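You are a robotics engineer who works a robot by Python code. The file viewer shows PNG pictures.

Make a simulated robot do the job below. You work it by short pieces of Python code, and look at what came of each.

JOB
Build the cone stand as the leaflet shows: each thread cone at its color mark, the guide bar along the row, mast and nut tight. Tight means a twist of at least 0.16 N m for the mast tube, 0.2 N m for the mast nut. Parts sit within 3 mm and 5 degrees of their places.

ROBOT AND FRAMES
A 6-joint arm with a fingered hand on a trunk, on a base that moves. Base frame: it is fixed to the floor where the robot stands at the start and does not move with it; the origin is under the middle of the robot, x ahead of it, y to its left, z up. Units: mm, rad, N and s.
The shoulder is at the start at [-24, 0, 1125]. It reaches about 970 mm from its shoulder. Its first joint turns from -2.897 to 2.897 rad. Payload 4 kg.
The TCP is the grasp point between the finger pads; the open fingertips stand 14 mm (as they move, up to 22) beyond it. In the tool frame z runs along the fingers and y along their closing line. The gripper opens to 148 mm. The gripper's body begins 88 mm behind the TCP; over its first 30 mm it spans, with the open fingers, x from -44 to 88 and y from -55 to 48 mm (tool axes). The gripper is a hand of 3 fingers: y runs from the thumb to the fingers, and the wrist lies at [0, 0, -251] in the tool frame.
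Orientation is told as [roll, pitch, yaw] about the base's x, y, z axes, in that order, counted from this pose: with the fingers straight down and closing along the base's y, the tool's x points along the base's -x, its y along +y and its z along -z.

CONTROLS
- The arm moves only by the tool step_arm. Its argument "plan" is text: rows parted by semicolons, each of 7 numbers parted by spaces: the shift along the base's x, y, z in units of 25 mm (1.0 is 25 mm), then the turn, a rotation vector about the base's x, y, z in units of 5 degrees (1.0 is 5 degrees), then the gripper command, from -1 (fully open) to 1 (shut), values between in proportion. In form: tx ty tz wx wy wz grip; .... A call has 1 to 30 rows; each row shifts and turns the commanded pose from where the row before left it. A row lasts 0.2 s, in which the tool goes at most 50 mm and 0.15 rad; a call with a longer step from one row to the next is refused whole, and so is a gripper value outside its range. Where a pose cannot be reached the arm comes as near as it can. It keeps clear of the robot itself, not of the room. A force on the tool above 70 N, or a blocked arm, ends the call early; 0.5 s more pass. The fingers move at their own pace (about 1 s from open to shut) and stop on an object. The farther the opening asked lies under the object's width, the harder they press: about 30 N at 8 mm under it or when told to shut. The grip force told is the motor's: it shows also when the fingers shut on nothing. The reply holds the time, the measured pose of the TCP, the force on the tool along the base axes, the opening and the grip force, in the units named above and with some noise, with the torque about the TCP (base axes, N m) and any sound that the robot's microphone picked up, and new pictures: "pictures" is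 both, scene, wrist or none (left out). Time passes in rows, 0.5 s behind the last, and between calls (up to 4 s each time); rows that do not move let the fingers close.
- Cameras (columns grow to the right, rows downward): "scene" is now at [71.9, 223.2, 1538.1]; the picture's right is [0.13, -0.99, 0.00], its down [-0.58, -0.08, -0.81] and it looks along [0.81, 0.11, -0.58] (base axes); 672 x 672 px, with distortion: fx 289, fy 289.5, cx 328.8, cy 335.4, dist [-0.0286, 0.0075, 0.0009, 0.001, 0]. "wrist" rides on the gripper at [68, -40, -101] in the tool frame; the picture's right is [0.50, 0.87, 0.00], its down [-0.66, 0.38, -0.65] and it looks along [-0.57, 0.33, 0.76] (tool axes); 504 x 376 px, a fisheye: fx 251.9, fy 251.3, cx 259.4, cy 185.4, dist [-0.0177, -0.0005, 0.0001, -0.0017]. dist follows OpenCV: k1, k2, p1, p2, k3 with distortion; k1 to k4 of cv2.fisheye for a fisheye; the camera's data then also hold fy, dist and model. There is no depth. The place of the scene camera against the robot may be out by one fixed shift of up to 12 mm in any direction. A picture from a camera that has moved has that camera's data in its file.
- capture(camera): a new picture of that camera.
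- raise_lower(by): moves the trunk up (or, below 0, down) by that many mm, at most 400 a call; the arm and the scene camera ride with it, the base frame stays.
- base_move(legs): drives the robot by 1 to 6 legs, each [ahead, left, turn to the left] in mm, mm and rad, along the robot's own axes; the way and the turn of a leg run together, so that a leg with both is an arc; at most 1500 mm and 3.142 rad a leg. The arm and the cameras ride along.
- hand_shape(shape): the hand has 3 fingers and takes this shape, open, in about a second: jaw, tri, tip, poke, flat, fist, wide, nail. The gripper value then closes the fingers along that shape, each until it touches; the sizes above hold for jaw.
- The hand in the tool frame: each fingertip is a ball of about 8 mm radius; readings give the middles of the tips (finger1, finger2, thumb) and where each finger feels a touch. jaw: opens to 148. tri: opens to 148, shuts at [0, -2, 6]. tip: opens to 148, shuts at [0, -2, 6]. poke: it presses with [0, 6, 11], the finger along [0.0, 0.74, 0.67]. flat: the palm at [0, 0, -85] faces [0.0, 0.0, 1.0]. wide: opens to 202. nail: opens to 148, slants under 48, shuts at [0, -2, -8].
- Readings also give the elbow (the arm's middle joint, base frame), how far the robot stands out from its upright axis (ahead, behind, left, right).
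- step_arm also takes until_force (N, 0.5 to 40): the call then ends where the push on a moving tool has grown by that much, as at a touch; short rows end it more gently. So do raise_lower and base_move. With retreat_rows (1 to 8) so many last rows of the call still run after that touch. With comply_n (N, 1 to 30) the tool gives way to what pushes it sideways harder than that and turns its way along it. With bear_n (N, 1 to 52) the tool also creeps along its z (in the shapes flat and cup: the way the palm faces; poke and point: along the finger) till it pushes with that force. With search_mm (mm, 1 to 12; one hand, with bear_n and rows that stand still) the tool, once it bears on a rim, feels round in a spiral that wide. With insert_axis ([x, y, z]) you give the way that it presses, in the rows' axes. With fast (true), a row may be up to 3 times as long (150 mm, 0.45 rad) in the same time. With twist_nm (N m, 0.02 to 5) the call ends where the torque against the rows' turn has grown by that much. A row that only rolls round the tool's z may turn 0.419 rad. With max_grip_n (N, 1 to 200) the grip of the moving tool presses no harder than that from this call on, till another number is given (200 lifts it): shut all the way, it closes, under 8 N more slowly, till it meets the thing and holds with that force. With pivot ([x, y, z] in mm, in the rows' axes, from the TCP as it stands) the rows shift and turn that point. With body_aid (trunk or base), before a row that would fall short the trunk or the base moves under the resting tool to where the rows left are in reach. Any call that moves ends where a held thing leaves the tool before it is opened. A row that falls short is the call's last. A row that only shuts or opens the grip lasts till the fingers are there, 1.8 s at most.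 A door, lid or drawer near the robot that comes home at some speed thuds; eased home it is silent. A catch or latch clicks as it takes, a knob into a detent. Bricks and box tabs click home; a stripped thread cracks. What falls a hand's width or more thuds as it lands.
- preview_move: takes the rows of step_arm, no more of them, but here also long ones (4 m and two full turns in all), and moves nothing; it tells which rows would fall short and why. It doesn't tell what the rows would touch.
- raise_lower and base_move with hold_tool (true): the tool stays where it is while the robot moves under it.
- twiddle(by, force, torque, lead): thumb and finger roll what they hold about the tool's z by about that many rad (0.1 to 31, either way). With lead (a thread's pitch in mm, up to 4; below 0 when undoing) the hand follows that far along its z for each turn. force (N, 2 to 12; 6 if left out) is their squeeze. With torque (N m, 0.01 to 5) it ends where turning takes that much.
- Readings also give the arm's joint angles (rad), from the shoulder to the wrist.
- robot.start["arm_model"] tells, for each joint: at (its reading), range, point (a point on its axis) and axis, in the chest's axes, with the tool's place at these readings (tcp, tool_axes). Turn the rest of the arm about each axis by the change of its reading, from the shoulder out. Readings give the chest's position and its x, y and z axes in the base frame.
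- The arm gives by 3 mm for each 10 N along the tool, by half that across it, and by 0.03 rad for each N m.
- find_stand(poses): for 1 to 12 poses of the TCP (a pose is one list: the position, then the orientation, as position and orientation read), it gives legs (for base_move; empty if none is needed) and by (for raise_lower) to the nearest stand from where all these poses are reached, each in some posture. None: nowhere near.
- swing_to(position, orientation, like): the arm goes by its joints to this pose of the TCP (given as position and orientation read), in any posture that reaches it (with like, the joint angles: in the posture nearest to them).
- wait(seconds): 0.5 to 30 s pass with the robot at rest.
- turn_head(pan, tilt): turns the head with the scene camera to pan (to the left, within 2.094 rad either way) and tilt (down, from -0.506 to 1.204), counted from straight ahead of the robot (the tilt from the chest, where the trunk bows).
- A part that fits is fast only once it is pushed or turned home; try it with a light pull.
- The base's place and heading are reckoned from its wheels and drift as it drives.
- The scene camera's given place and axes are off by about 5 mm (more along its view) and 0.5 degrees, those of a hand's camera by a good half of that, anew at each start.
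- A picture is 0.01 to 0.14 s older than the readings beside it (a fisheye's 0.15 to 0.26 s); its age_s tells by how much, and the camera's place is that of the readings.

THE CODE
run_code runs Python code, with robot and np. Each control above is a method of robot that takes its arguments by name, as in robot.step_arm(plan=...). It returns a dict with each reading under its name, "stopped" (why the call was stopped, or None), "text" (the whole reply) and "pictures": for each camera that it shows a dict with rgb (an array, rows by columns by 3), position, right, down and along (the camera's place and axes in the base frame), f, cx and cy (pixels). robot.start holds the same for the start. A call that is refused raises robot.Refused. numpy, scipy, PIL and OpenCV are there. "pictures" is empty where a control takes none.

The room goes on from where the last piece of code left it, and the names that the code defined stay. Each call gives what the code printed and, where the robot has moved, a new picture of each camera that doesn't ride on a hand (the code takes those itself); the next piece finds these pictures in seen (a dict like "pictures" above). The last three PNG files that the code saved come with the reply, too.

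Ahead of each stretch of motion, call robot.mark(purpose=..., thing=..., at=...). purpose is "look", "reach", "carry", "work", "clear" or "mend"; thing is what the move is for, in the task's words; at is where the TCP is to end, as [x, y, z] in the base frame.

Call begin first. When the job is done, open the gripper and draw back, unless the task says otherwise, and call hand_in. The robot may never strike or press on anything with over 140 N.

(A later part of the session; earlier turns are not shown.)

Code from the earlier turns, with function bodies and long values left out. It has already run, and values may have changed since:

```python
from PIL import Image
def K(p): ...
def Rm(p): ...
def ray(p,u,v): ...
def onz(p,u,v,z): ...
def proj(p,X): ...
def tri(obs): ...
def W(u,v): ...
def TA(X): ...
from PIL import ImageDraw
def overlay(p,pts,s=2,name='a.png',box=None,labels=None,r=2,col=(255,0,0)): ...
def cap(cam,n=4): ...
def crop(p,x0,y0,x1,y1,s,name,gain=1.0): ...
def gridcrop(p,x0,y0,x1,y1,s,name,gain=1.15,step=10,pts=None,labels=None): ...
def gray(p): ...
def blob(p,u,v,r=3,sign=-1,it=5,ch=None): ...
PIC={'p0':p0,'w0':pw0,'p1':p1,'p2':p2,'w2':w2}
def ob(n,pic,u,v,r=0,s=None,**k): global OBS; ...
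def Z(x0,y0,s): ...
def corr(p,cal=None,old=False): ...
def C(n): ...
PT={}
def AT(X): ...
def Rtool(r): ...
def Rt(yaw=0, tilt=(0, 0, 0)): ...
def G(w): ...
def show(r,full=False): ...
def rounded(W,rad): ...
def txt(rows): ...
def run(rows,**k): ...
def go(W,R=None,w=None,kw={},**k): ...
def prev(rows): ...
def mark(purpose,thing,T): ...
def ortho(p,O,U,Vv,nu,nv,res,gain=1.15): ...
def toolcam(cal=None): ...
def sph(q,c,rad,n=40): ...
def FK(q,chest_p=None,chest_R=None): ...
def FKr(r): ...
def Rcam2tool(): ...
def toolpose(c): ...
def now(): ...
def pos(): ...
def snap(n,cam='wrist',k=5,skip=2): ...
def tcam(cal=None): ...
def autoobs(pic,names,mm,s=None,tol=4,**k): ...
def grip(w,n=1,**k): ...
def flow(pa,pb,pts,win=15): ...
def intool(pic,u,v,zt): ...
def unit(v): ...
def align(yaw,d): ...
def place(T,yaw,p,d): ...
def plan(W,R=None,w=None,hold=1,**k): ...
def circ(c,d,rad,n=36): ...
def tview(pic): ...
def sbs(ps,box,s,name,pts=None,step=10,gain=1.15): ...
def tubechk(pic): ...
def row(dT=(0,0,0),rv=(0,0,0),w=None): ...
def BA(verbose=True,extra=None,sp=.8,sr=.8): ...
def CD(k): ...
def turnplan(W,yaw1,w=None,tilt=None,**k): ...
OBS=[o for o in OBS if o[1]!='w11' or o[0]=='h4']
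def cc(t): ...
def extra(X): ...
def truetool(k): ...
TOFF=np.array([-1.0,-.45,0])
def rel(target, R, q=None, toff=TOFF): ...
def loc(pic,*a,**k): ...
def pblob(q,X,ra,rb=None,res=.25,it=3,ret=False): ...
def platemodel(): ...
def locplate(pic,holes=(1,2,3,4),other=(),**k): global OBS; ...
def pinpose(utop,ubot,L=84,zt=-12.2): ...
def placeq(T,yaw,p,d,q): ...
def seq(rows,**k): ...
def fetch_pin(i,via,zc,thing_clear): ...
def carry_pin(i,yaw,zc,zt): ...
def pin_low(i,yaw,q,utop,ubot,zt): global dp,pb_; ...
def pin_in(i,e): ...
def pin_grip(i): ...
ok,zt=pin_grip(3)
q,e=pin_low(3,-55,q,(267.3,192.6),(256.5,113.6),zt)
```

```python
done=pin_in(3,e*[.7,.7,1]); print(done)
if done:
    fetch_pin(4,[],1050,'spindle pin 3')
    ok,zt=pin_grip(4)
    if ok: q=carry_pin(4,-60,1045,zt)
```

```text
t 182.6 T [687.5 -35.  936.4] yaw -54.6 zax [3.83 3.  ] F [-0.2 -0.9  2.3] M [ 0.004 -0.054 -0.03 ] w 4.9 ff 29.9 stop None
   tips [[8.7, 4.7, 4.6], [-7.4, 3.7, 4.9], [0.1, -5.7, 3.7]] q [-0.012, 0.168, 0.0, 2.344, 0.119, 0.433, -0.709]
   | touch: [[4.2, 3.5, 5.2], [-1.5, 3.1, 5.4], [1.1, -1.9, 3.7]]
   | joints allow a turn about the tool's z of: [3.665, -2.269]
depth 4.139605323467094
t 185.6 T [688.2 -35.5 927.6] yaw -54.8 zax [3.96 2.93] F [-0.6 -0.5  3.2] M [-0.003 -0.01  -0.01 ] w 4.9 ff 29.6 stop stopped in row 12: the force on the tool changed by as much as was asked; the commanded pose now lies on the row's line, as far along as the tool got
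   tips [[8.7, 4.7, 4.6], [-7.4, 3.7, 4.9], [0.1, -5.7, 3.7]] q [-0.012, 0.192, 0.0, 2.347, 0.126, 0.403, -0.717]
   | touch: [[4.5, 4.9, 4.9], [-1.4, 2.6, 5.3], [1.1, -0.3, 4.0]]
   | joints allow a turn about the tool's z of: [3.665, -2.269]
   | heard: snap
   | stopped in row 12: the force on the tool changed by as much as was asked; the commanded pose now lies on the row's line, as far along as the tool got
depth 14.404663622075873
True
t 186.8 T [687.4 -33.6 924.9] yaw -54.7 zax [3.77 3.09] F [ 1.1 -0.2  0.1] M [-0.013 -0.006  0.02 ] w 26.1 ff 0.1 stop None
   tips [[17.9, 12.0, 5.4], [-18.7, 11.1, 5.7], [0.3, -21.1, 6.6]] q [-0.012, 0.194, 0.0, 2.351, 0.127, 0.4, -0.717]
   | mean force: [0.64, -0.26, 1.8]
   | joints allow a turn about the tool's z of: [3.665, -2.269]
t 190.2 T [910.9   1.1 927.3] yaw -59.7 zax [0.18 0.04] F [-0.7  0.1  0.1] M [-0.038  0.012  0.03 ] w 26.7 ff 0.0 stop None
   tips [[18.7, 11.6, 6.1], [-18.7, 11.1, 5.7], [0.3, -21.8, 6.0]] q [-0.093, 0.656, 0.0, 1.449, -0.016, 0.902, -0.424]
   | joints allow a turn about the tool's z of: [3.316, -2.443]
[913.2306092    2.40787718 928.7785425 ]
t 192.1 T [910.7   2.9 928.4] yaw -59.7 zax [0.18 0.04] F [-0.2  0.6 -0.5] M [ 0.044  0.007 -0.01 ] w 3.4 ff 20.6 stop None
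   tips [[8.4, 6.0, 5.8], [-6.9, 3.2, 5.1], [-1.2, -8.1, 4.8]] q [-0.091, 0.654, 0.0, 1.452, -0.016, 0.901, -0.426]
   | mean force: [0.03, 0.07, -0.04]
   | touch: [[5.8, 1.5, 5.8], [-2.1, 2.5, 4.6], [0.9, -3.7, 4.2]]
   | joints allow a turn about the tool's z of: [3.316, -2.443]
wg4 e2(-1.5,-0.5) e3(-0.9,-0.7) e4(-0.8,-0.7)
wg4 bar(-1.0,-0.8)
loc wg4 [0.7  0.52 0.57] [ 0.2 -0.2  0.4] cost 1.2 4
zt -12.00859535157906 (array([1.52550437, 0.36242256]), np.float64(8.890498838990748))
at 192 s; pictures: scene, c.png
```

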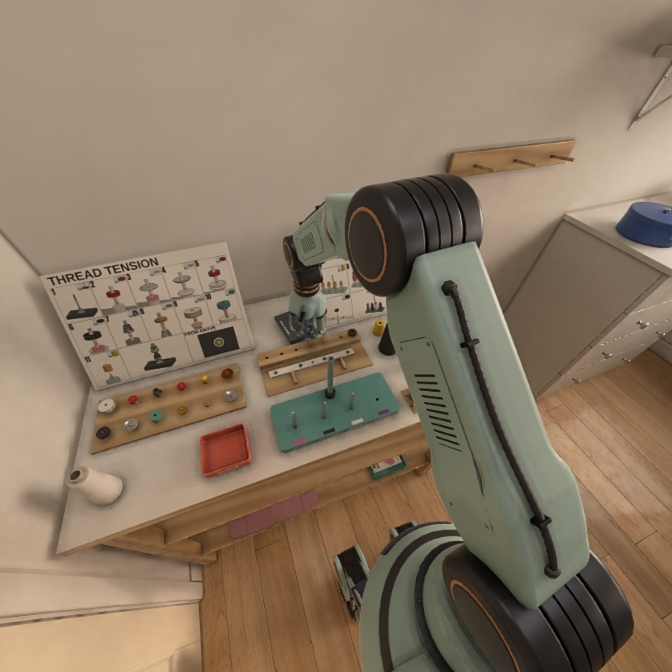

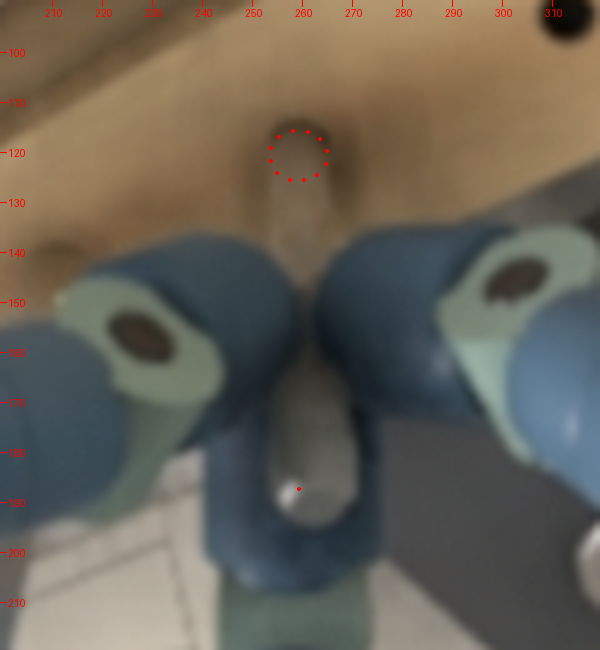

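```python
q=carry_pin(4,-60,1045,zt)
```

```text
t 196.0 T [ 691.8 -102.3  956.2] yaw -60.1 zax [-0.04  0.18] F [-0.2 -0.4 -0.9] M [ 0.016 -0.016  0.   ] w 4.0 ff 21.0 stop None
   tips [[9.8, 4.0, 6.3], [-6.1, 3.8, 5.2], [-1.2, -8.1, 4.8]] q [0.145, 0.164, 0.0, 2.251, 0.038, 0.597, -0.693]
   | mean force: [0.22, -0.14, -0.41]
   | touch: [[6.1, 2.0, 6.5], [-0.9, 2.0, 5.1], [2.6, -3.5, 4.8]]
   | joints allow a turn about the tool's z of: [3.665, -2.269]
[ 693.6602368  -101.95093494  957.07868121]
wp4a m3(0.5,0.8) m4(0.6,0.8) h4(0.5,0.7)
loc wp4a [-0.47 -0.73 -0.06] [-0.2  0.1 -0. ] cost 0.3 3
at 196 s; pictures: scene, a.png, b.png
```

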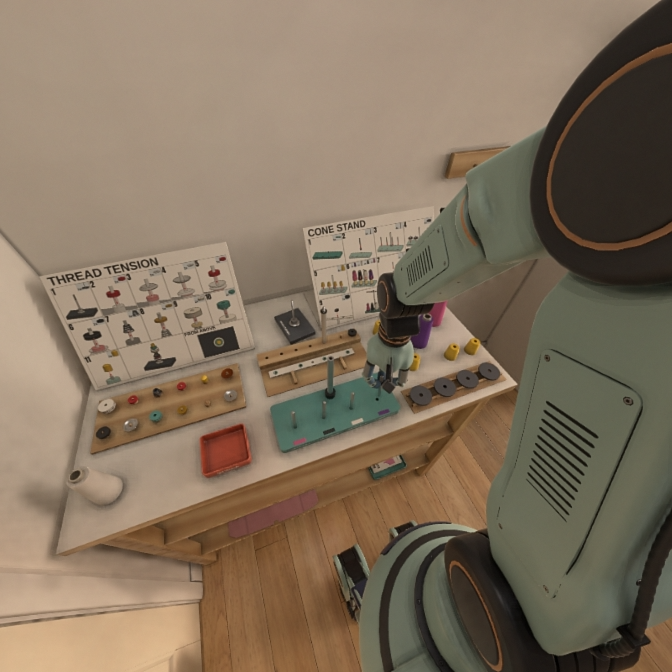

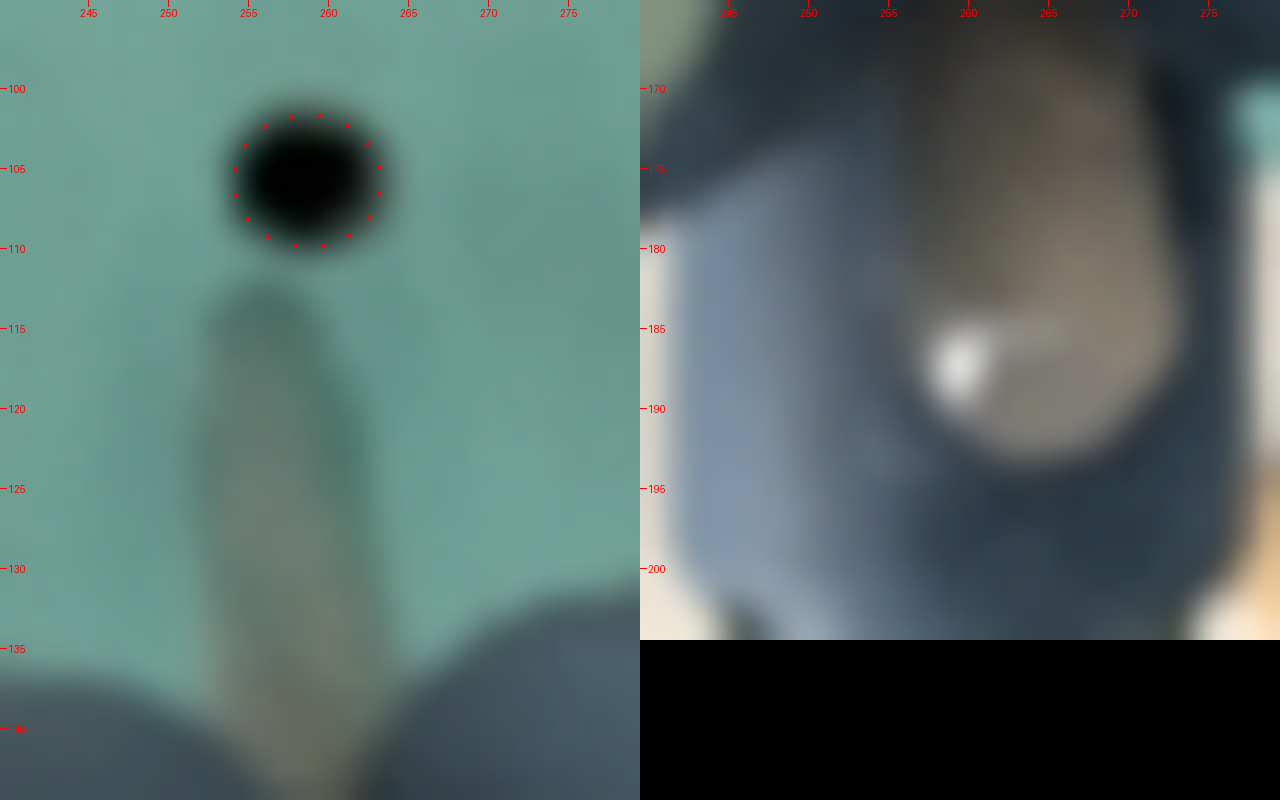

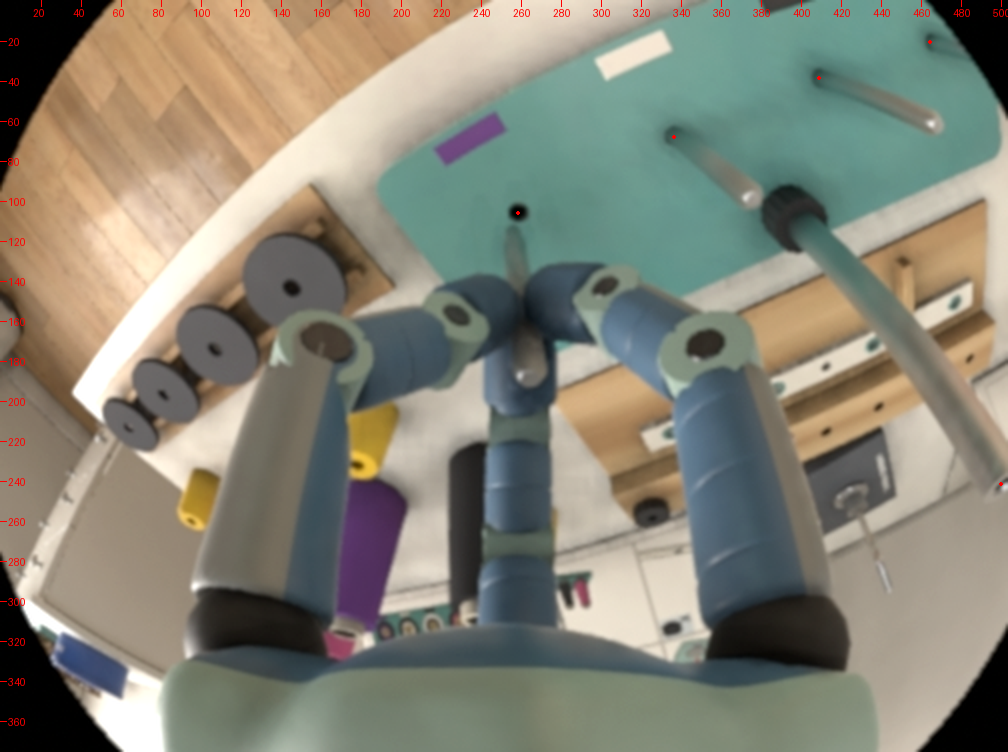

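```python
qa=q
q,e=pin_low(4,-60,q,(264.6,189.2),(255.9,115.3),zt)
if np.hypot(e[0],e[1])<2.5: print(pin_in(4,e*[.8,.8,1]))
gridcrop(qa,35,85,205,240,7,'b.png',pts=[PT['d%d'%i] for i in (1,2,3,4)],gain=1.3)
```

```text
top [ -0.2   2.5 -12. ] bot [-3.3 -2.2 72. ] tilt [-2.1 -3.1]
t 197.7 T [ 691.1 -104.   943.2] yaw -60.0 zax [1.63 3.25] F [-0.4  0.4 -0.4] M [-0.     0.032  0.02 ] w 4.0 ff 21.1 stop None
   tips [[9.1, 5.1, 6.2], [-6.1, 3.8, 5.2], [-1.2, -8.1, 4.8]] q [0.19, 0.183, 0.0, 2.285, 0.171, 0.531, -0.855]
   | mean force: [0.14, 0.08, -0.43]
   | touch: [[5.2, 2.3, 4.9], [-2.2, 1.6, 5.5], [2.2, -2.8, 4.7]]
   | joints allow a turn about the tool's z of: [3.84, -2.094]
wp4b m3(0.8,-0.6) m4(0.9,-0.8)
loc wp4b [-0.73  0.65 -0.39] [ 0.2  0.2 -0.1] cost 0.5 2
foot-hole [ 0.33345698 -0.04746541  3.78632932] [-0.02837845 -0.07548094]
t 199.4 T [ 689.8 -103.9  936.7] yaw -60.2 zax [1.79 3.2 ] F [-0.6  0.7  2.6] M [-0.032 -0.    -0.01 ] w 4.0 ff 21.0 stop None
   tips [[9.1, 5.1, 6.2], [-6.1, 3.8, 5.2], [-1.2, -8.1, 4.8]] q [0.188, 0.201, 0.0, 2.29, 0.178, 0.508, -0.86]
   | touch: [[5.3, 2.0, 6.8], [-2.0, 2.4, 4.9], [2.0, -3.7, 4.7]]
   | joints allow a turn about the tool's z of: [3.84, -2.094]
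depth 3.2970893915007764
t 202.2 T [ 689.5 -104.5  926.9] yaw -60.0 zax [1.73 3.31] F [1.  0.1 1.8] M [-0.044 -0.007  0.   ] w 4.4 ff 29.8 stop stopped in row 12: the force on the tool changed by as much as was asked; the commanded pose now lies on the row's line, as far along as the tool got
   tips [[9.1, 6.0, 5.3], [-6.1, 3.8, 5.2], [-0.4, -6.7, 3.7]] q [0.19, 0.227, 0.0, 2.292, 0.188, 0.482, -0.874]
   | touch: [[4.9, 3.1, 4.9], [-1.9, 0.9, 5.3], [1.2, -3.1, 4.8]]
   | joints allow a turn about the tool's z of: [3.84, -2.094]
   | heard: snap
   | stopped in row 12: the force on the tool changed by as much as was asked; the commanded pose now lies on the row's line, as far along as the tool got
depth 14.128417609867256
True
at 202 s; pictures: scene, a.png, b.png
```

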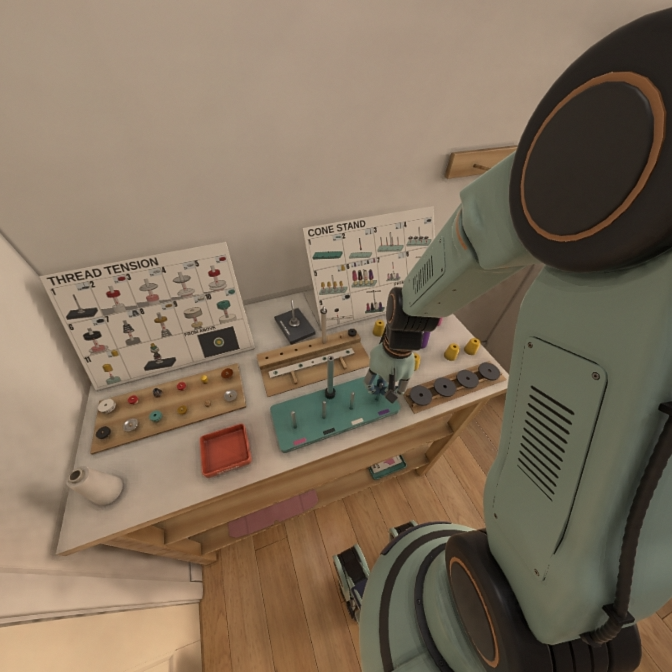

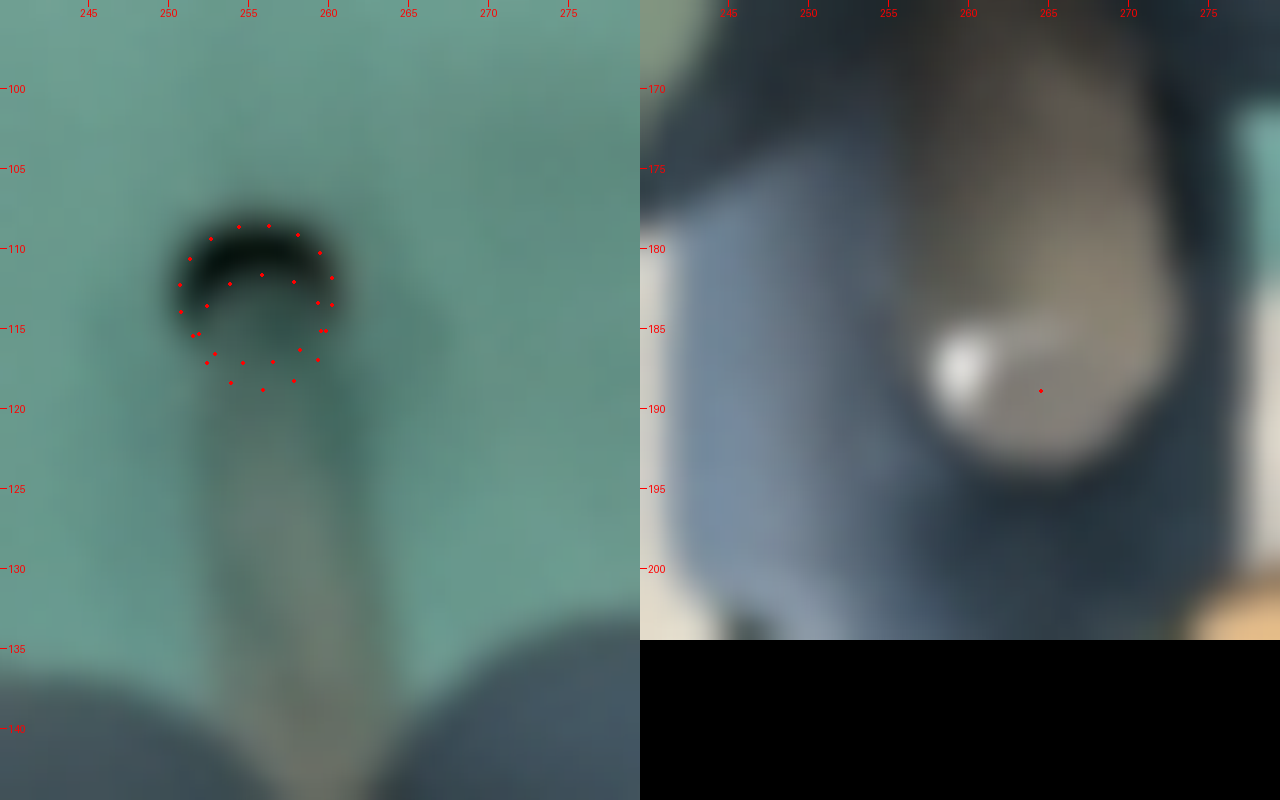

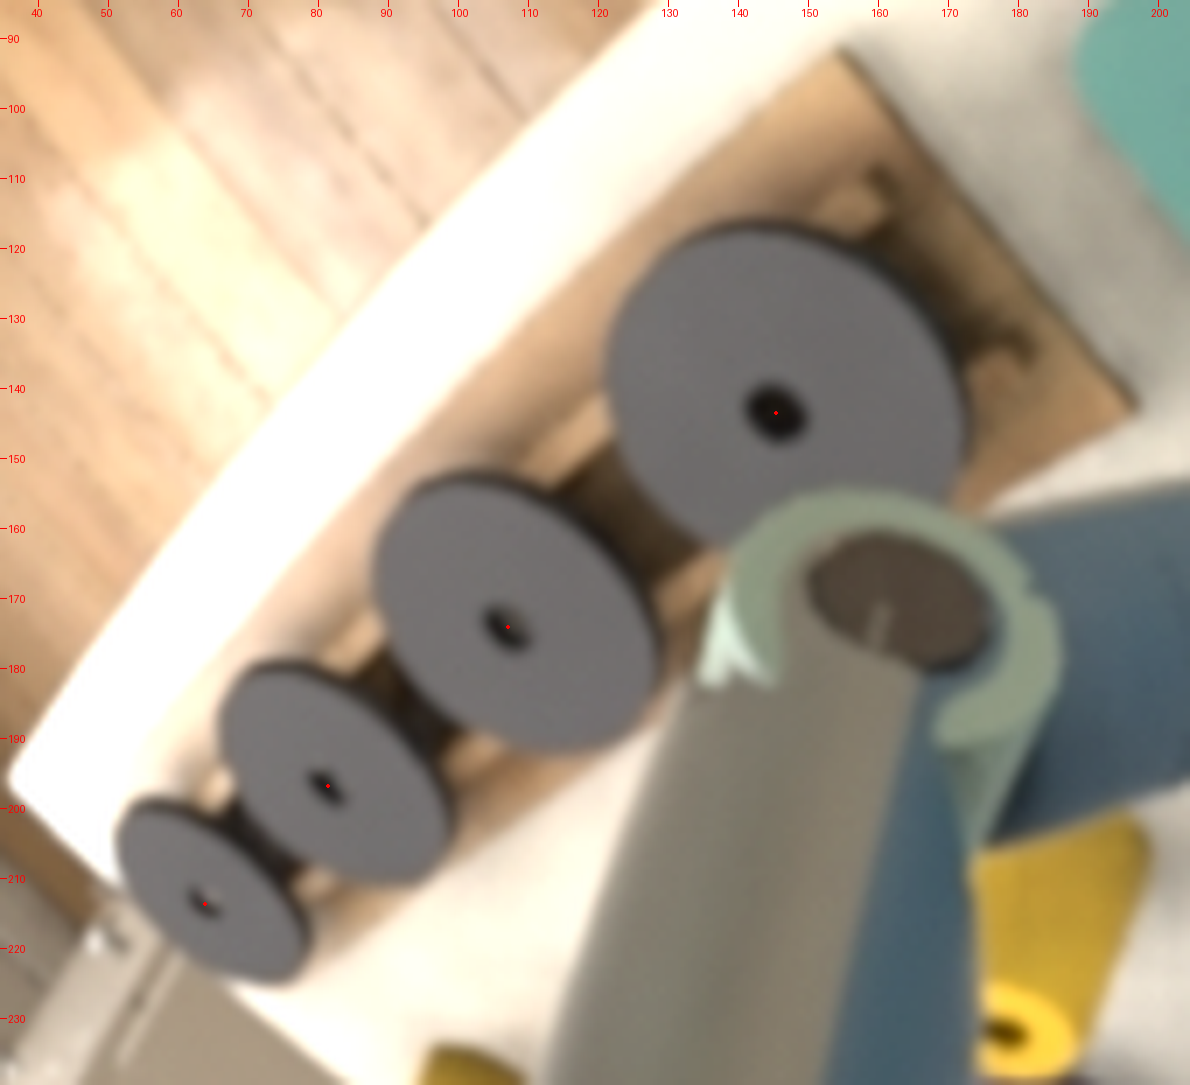

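```python
def top_view(q,a0,a1,b0,b1,z,res=.25,gain=1.2,ticks=10):
    im=Image.fromarray(ortho(q,AT([a1,b1,z]),AT([0,-1,0]),AT([-1,0,0]),int((b1-b0)/res),int((a1-a0)/res),res,gain)); d=ImageDraw.Draw(im)
    for b in range(int(b0//ticks+1)*ticks,int(b1),ticks):
        x=(b1-b)/res; d.line((x,0,x,6),fill=(255,0,0)); d.text((x-10,7),str(b),fill=(255,0,0))
    for a in range(int(a0//ticks+1)*ticks,int(a1),ticks):
        y=(a1-a)/res; d.line((0,y,6,y),fill=(255,0,0)); d.text((8,y-5),str(a),fill=(255,0,0))
    return im
def vstack(ims,name):
    im=Image.new('RGB',(max(i.width for i in ims),sum(i.height for i in ims))); y=0
    for i in ims: im.paste(i,(0,y)); y+=i.height
    im.save(name)
for k in ('wp4a','wp3a'): autoobs(k,['d1','d2','d3','d4'],7.5,s=.35)
# board corners
ob('bc1','wp4a',154.3,91.3,s=.5); ob('bc2','wp4a',197.5,143,s=.5); ob('bc2','w2',245.8,60,s=.8); ob('bc1','w2',264,27.3,s=.8); ob('bc2','w11',429,108.7,s=.8); ob('bc1','w11',422.3,156.6,s=.8); ob('bc2','p2',400.2,390.8,s=.6); ob('bc1','p2',413.8,413,s=.6)
BA(['d1','d2','d3','d4','bc1','bc2','h1','h4','y1','y2','y3','y4'],extra); platemodel()
zd=PT['d1'][2]
vstack([top_view(CD(k),625,715,-480,-165,zd) for k in('wp4a','w2','p2')],'a.png')
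```

```text
wp4a d1(0.9,0.2) d2(0.2,0.5) d3(0.2,0.3) d4(0.0,0.3)
wp3a d1(0.8,0.1) d2(0.3,0.1) d3(0.3,0.1) d4(0.3,-0.1)
cal [ 0.4  1.   0.3  1.8 -1.  -4.2] sd [0.3 1.1 1.3 1.1 1.1 1.2] cost 70.9 n 416
  off e1 w2 [ 0.63 -0.56]
bc1 [ 635.7 -180.3  849.4] [0.6 0.8 2.1]
bc2 [ 702.4 -178.6  850. ] [0.8 0.8 2.1]
d1 [ 669.  -216.1  864.5] [0.5 0.5 1.7]
d2 [ 669.7 -288.1  864.6] [0.6 0.6 1.7]
d3 [ 670.3 -360.3  864.5] [0.7 0.8 1.8]
d4 [ 671.1 -432.5  864.4] [0.8 0.9 1.8]
h1 [691.2 106.2 868.4] [0.3 0.3 1.7]
h4 [ 693.2 -103.8  868.5] [0.3 0.3 1.7]
y1 [ 764.6 -249.1  890.3] [0.5 0.5 1.7]
y2 [ 759.2 -371.9  890.3] [0.7 0.7 1.7]
y3 [ 756.3 -440.2  890.3] [0.9 0.9 1.8]
y4 [ 910.4 -215.9  890.3] [0.5 0.5 1.7]
at 202 s; pictures: a.png
```

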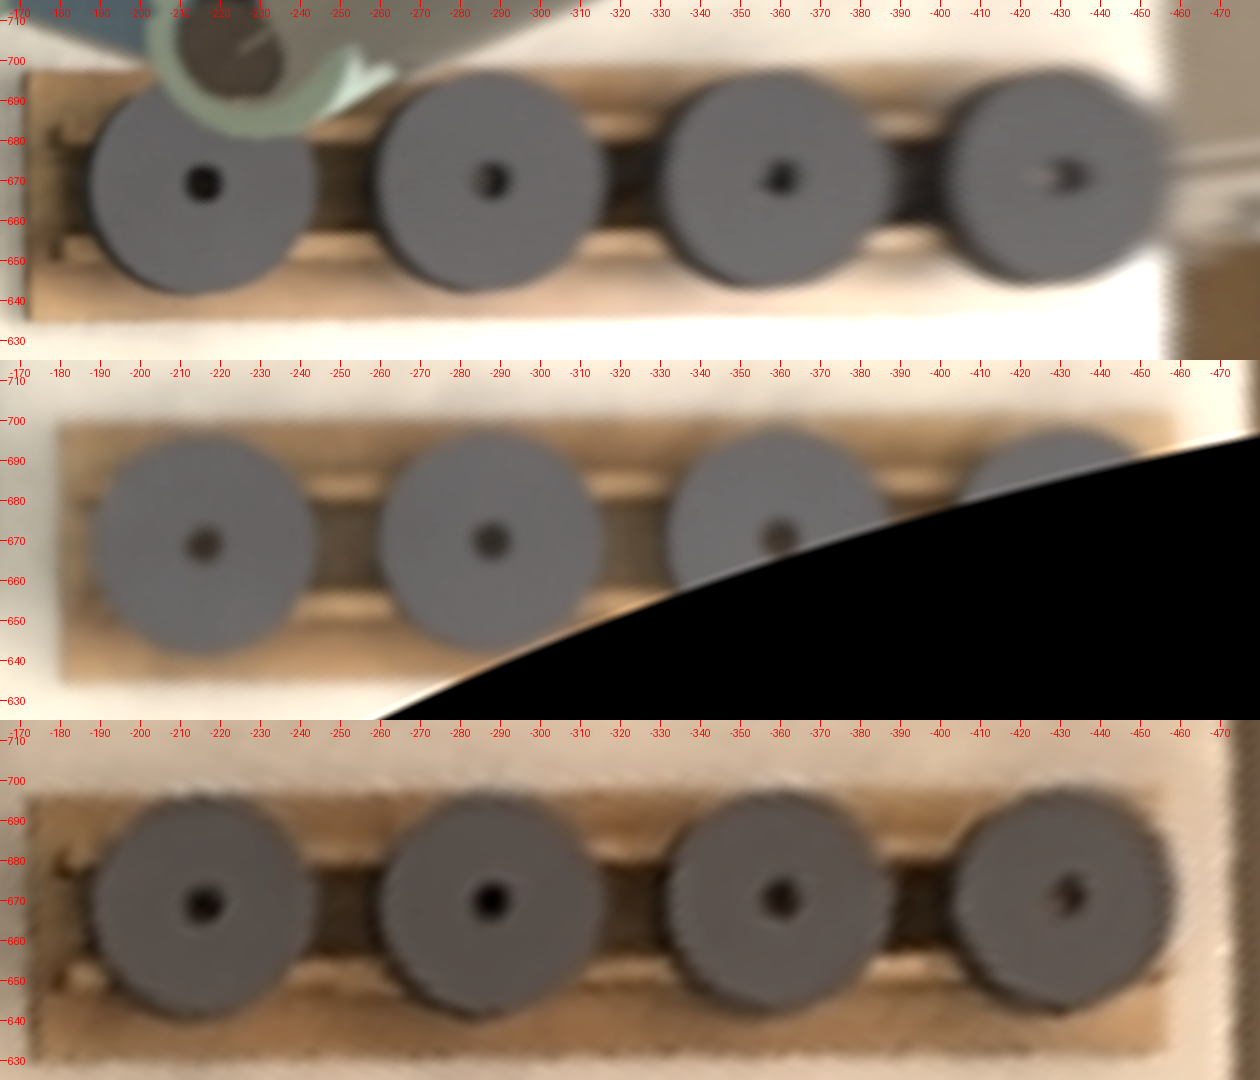

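```python
P0=pos(); mark('clear','spindle pin 4',[P0[0],P0[1],965]); run([row(w=26)])
D=TA(PT['d1']); R=Rt(-60); x=TA(AT([D[0],D[1],893])-R@TOFF)
mark('reach','disc 1',[x[0],x[1],869])
go([[P0[0],P0[1],980],[x[0],x[1],950],x],R,72,rad=[25,40],rwin=(.2,.8),gwin=(.2,.7),vmax=34,acc=8,hold=2); print(pos())
snap('wd1a'); autoobs('wd1a',['d1','d2','d3','d4'],7.5,s=.35); autoobs('wd1a',['y1','y2','y3'],6,s=.35); q=loc('wd1a')
gridcrop(q,0,0,504,376,2.5,'a.png',step=20,pts=[PT[n] for n in('d1','d2','d3','d4','y1','y2','y3','black','purple','pink','bc1','bc2')])
```

```text
t 203.3 T [ 689.7 -104.   924.4] yaw -60.1 zax [1.68 3.28] F [-0.6 -0.4 -0.1] M [ 0.    0.   -0.01] w 27.8 ff 0.1 stop None
   tips [[19.1, 10.8, 5.4], [-18.9, 11.7, 6.4], [0.0, -21.3, 5.5]] q [0.19, 0.229, 0.0, 2.293, 0.188, 0.478, -0.874]
   | mean force: [0.14, -0.18, 1.73]
   | joints allow a turn about the tool's z of: [3.84, -2.094]
t 206.3 T [ 667.9 -215.5  892.3] yaw -59.7 zax [0.15 0.09] F [ 0.5  0.2 -1.1] M [ 0.019 -0.006 -0.01 ] w 71.5 ff 0.1 stop None
   tips [[37.5, 20.9, 5.4], [-36.3, 21.9, 6.1], [-0.2, -43.6, 5.9]] q [0.452, 0.349, 0.0, 2.253, 0.147, 0.424, -1.107]
   | mean force: [-0.13, 0.01, -0.12]
   | joints allow a turn about the tool's z of: [4.014, -1.92]
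[ 668.59097083 -214.65651258  893.26639099]
wd1a d1(0.1,0.7) d2(-0.3,1.1) d3(8.6,3.0)X d4(7.7,6.6)X
wd1a y1(-0.2,1.2) y2(-0.4,0.7) y3(0.1,2.2)
loc wd1a [ 0.06 -0.07 -0.9 ] [ 1.1  0.5 -0.4] cost 6.6 5
at 206 s; pictures: scene, a.png
```

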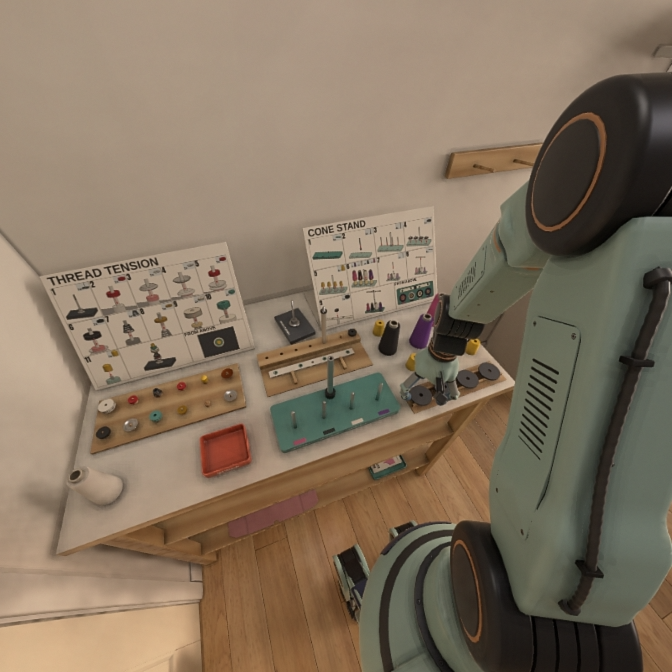

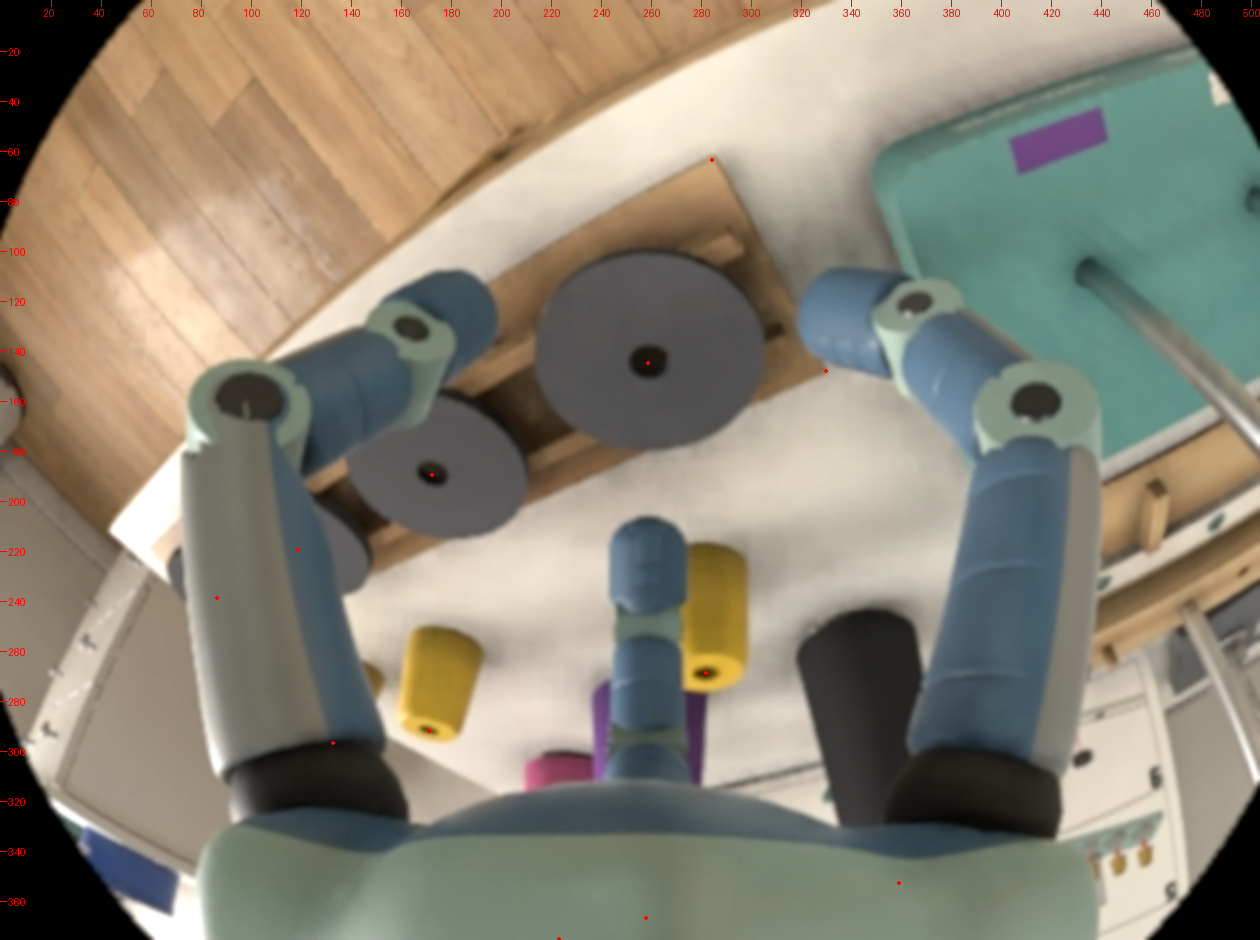

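```python
OBS=[o for o in OBS if (o[0],o[1])!=('y3','wd1a')]; q=loc('wd1a')
x=rel([D[0],D[1],868.8],R,q); print(x)
rows=plan([x],R,68,vmax=12,acc=5,hold=1)
run(rows); print(pos())
r=grip(40,2,max_grip_n=10)
snap('wd1b'); autoobs('wd1b',['d2'],7.5,s=.35); autoobs('wd1b',['y1','y2'],6,s=.35); q=loc('wd1b')
gridcrop(q,0,0,504,376,2.5,'a.png',step=20,pts=[PT[n] for n in('d1','d2','y1','y2','bc1','bc2')]+circ(PT['d1'],[0,0,1],28))
```

```text
loc wd1a [-0.02  0.01 -0.87] [0.2 0.3 0.4] cost 1.2 4
[ 668.94373472 -215.03599323  869.70084365]
t 207.7 T [ 668.4 -214.7  869.2] yaw -59.8 zax [-0.1  -0.39] F [ 0.5  0.2 -0.5] M [ 0.003  0.01  -0.02 ] w 67.8 ff 0.0 stop None
   tips [[35.6, 21.0, 5.5], [-35.5, 20.9, 6.7], [1.2, -42.1, 6.0]] q [0.443, 0.41, 0.0, 2.255, 0.143, 0.361, -1.098]
   | joints allow a turn about the tool's z of: [4.014, -1.92]
[ 669.26352151 -215.22211286  867.85391648]
t 209.0 T [ 668.4 -214.7  869.3] yaw -59.8 zax [-0.1  -0.39] F [0.2 0.9 0.1] M [-0.035 -0.01   0.   ] w 50.7 ff 9.9 stop None
   tips [[29.6, 17.2, 6.1], [-29.3, 14.8, 4.5], [-0.2, -30.7, 4.8]] q [0.443, 0.408, 0.0, 2.255, 0.143, 0.36, -1.098]
   | mean force: [-0.15, 0.53, 0.54]
   | touch: [[23.8, 16.4, 6.7], [-23.3, 12.4, 4.6], [0.3, -25.5, 4.3]]
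   | joints allow a turn about the tool's z of: [4.014, -1.92]
wd1b d2(0.4,-1.0)
wd1b y1(-1.3,1.8) y2(0.2,-0.8)
loc wd1b [-0.3   0.64  0.72] [-1.4  0.9  0.9] cost 14.5 3
at 209 s; pictures: scene, a.png
```

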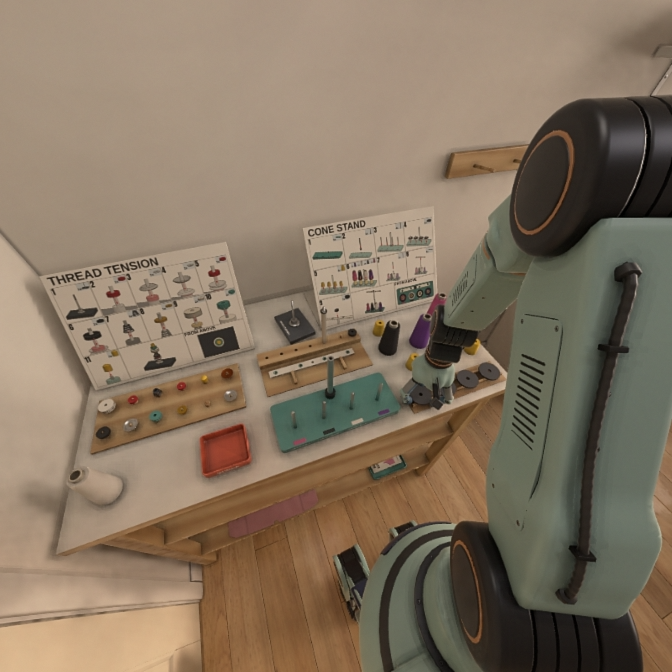

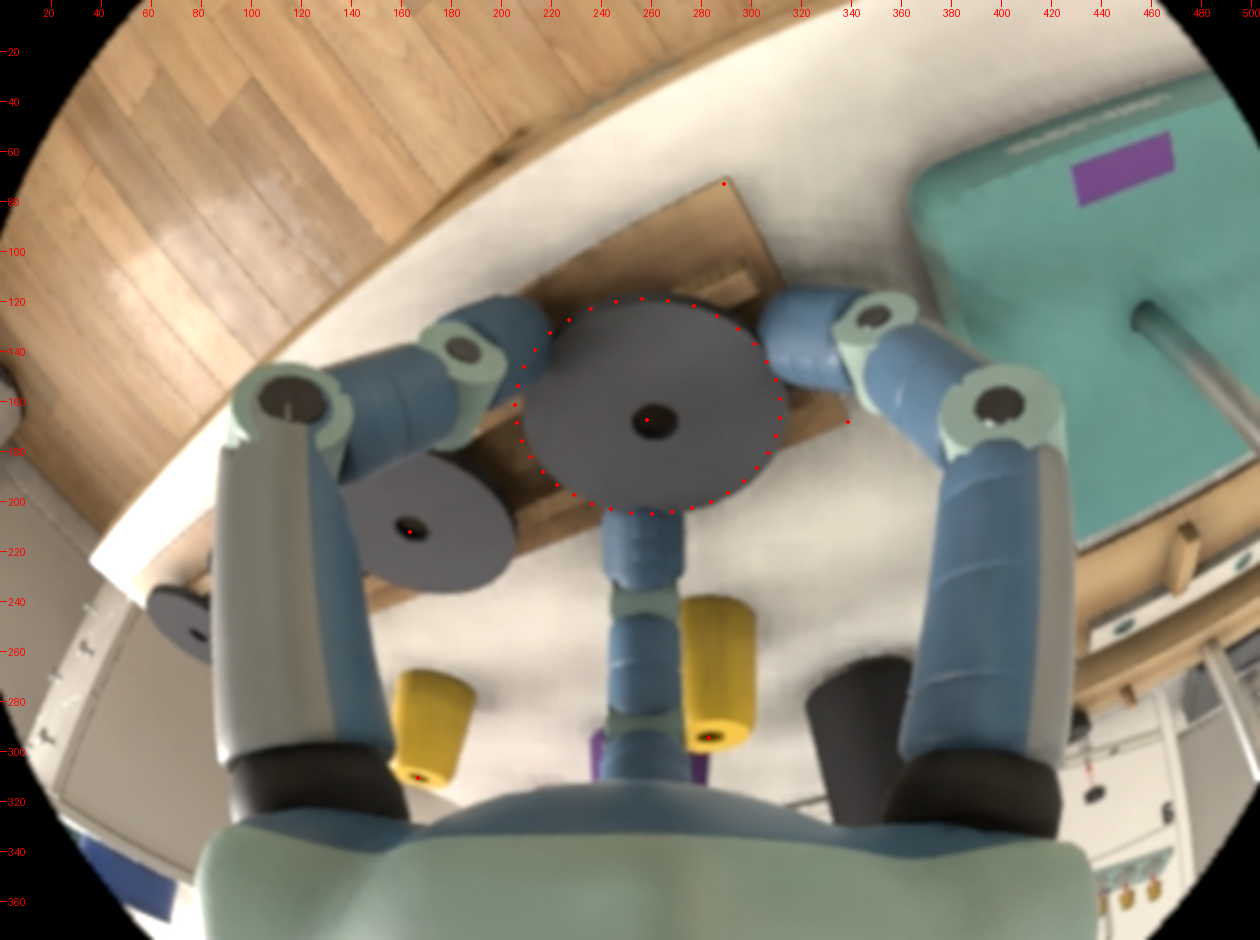

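```python
# tops of the set pins from earlier views
for k,n,uv in [('wp3a','s2',(378.2,111.8)),('wp3a','s1',(472,80.6)),('wp4a','s3',(375.3,98.7)),('wp4a','s2',(466.3,61.2))]:
    qq=loc(k); dd=ray(qq,*uv); S=PT['h'+n[1]]; t=((S-qq['position'])[:2]@dd[:2])/(dd[:2]@dd[:2]); print(n,TA(qq['position']+t*dd-S))
PINTOP=PT['h1'][2]+70.5
def disc_inhand(pic,zt):
    u,v=blob(PIC[pic],260,168,13); p_=intool(None,u,v,zt); print('hole px',round(u,1),round(v,1),p_.round(1)); return p_
zt=868.7-PT['d1'][2]; pd_=disc_inhand('wd1b',zt)
def carry_disc(i,yaw,pd_,gap=13):
    H=TA(PT['h%d'%i]); x,R=place([H[0],H[1],PINTOP+gap],yaw,pd_,[0,0,1]); P0=pos()
    mark('carry','disc to pin %d'%i,[H[0],H[1],884])
    W=[[P0[0],P0[1],950],[640,min(P0[1]+110,x[1]-60),972],[640,x[1]-25,972],[x[0],x[1],970],x] if i<4 else [[P0[0],P0[1],965],[x[0],x[1],975],x]
    return W,R
W,R=carry_disc(1,-60,pd_)
go(W,R,rad=[50,40,35,10],rwin=(.15,.7),vmax=38,acc=9,hold=2)
def disc_look(i,n,pd_):
    snap(n); q=locplate(n,()); xt,Rt_=q['tool']; S=PT['h%d'%i].copy(); S[2]=PINTOP; e=TA(xt+Rt_@pd_-S); print('disc-pin',e)
    gridcrop(q,140,40,380,230,5,'a.png',pts=[xt+Rt_@p_ for p_ in circ(pd_,[0,0,1],28)+circ(pd_,[0,0,1],4.8,16)]+circ(PT['h%d'%i],[0,0,1],4,12),gain=1.3)
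    return q,e
q,e=disc_look(1,'wd1c',pd_)
```

```text
loc wp3a [-0.54 -0.3   0.29] [-0.5  0.1  0.5] cost 0.7 6
s2 [-0.05066921  0.10024224 72.08935599]
loc wp3a [-0.54 -0.3   0.29] [-0.5  0.1  0.5] cost 0.7 6
s1 [-0.6749128   0.44386652 72.25979505]
loc wp4a [-0.25 -0.4  -0.16] [ 0.2  0.1 -0.2] cost 0.7 7
s3 [-0.97030072  1.98898615 72.3048881 ]
loc wp4a [-0.25 -0.4  -0.16] [ 0.2  0.1 -0.2] cost 0.7 7
s2 [-0.51192598  0.33345975 71.78168361]
hole px 261.4 168.5 [-1.1  1.1  4.2]
t 212.7 T [687.9 108.9 957.5] yaw -59.9 zax [-0.19  0.09] F [-0.5 -0.3  0.1] M [-0.01   0.003  0.01 ] w 50.4 ff 9.4 stop None
   tips [[29.6, 17.2, 6.1], [-28.0, 15.9, 4.9], [0.2, -30.1, 5.3]] q [-0.428, 0.225, 0.0, 2.164, -0.091, 0.637, -0.026]
   | mean force: [0.04, 0.6, 0.01]
   | touch: [[25.4, 16.0, 5.9], [-23.2, 14.5, 4.9], [0.5, -25.5, 5.7]]
   | joints allow a turn about the tool's z of: [2.967, -2.967]
wd1c m1(1.5,0.1) m2(1.5,0.8)
loc wd1c [-1.56 -0.01  0.87] [-0.3  0.3 -0.1] cost 1.7 2
disc-pin [-0.88892788  1.20708691 14.72884872]
at 213 s; pictures: scene, a.png
```

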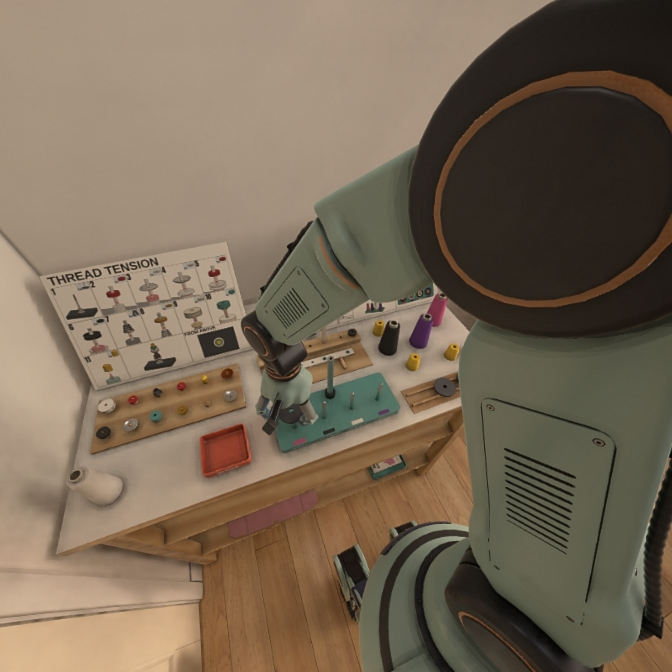

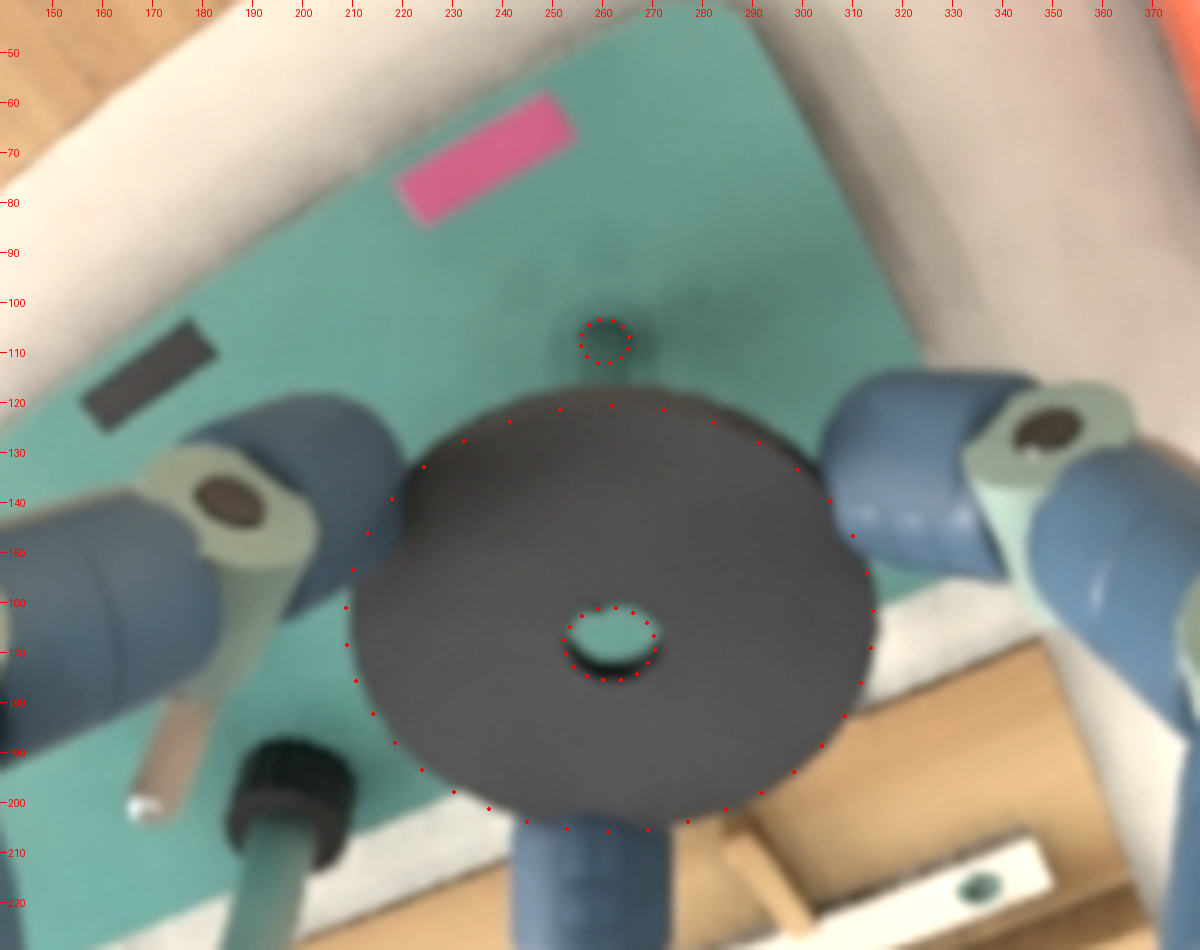

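```python
PINTOP=PT['h1'][2]+72
def disc_down(i,q,e,zend=884.5):
    z0=q['tool'][0][2]; tot=z0-zend
    steps=[2,3,2.5,2,2,2,3]; rest=tot-sum(steps)-3; n=int(np.ceil(rest/5)); steps+=[rest/n]*n+[3]
    rows=[row([-e[0]*.6,-e[1]*.6,-steps[0]]),row([-e[0]*.4,-e[1]*.4,-steps[1]])]+[row([0,0,-s]) for s in steps[2:]]
    r=run(rows,until_force=4); print(pos()); return r
r=disc_down(1,q,e)
robot.wait(seconds=0.5); snap('wd1d'); gridcrop(C('wd1d'),0,0,504,376,2.5,'a.png',step=20)
```

```text
t 217.3 T [690.5 105.8 885.9] yaw -59.9 zax [-0.14  0.12] F [0.  0.4 0.7] M [-0.003 -0.01   0.   ] w 49.1 ff 9.7 stop stopped in row 19: the force on the tool changed by as much as was asked; the commanded pose now lies on the row's line, as far along as the tool got
   tips [[29.6, 17.2, 6.1], [-28.1, 14.8, 5.2], [0.1, -31.8, 6.0]] q [-0.41, 0.391, 0.0, 2.192, -0.119, 0.442, -0.009]
   | touch: [[24.8, 15.2, 6.5], [-22.9, 13.4, 5.4], [-0.2, -24.9, 5.7]]
   | joints allow a turn about the tool's z of: [2.967, -2.967]
   | stopped in row 19: the force on the tool changed by as much as was asked; the commanded pose now lies on the row's line, as far along as the tool got
[690.57531415 105.35378687 885.56970263]
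at 218 s; pictures: scene, a.png
```

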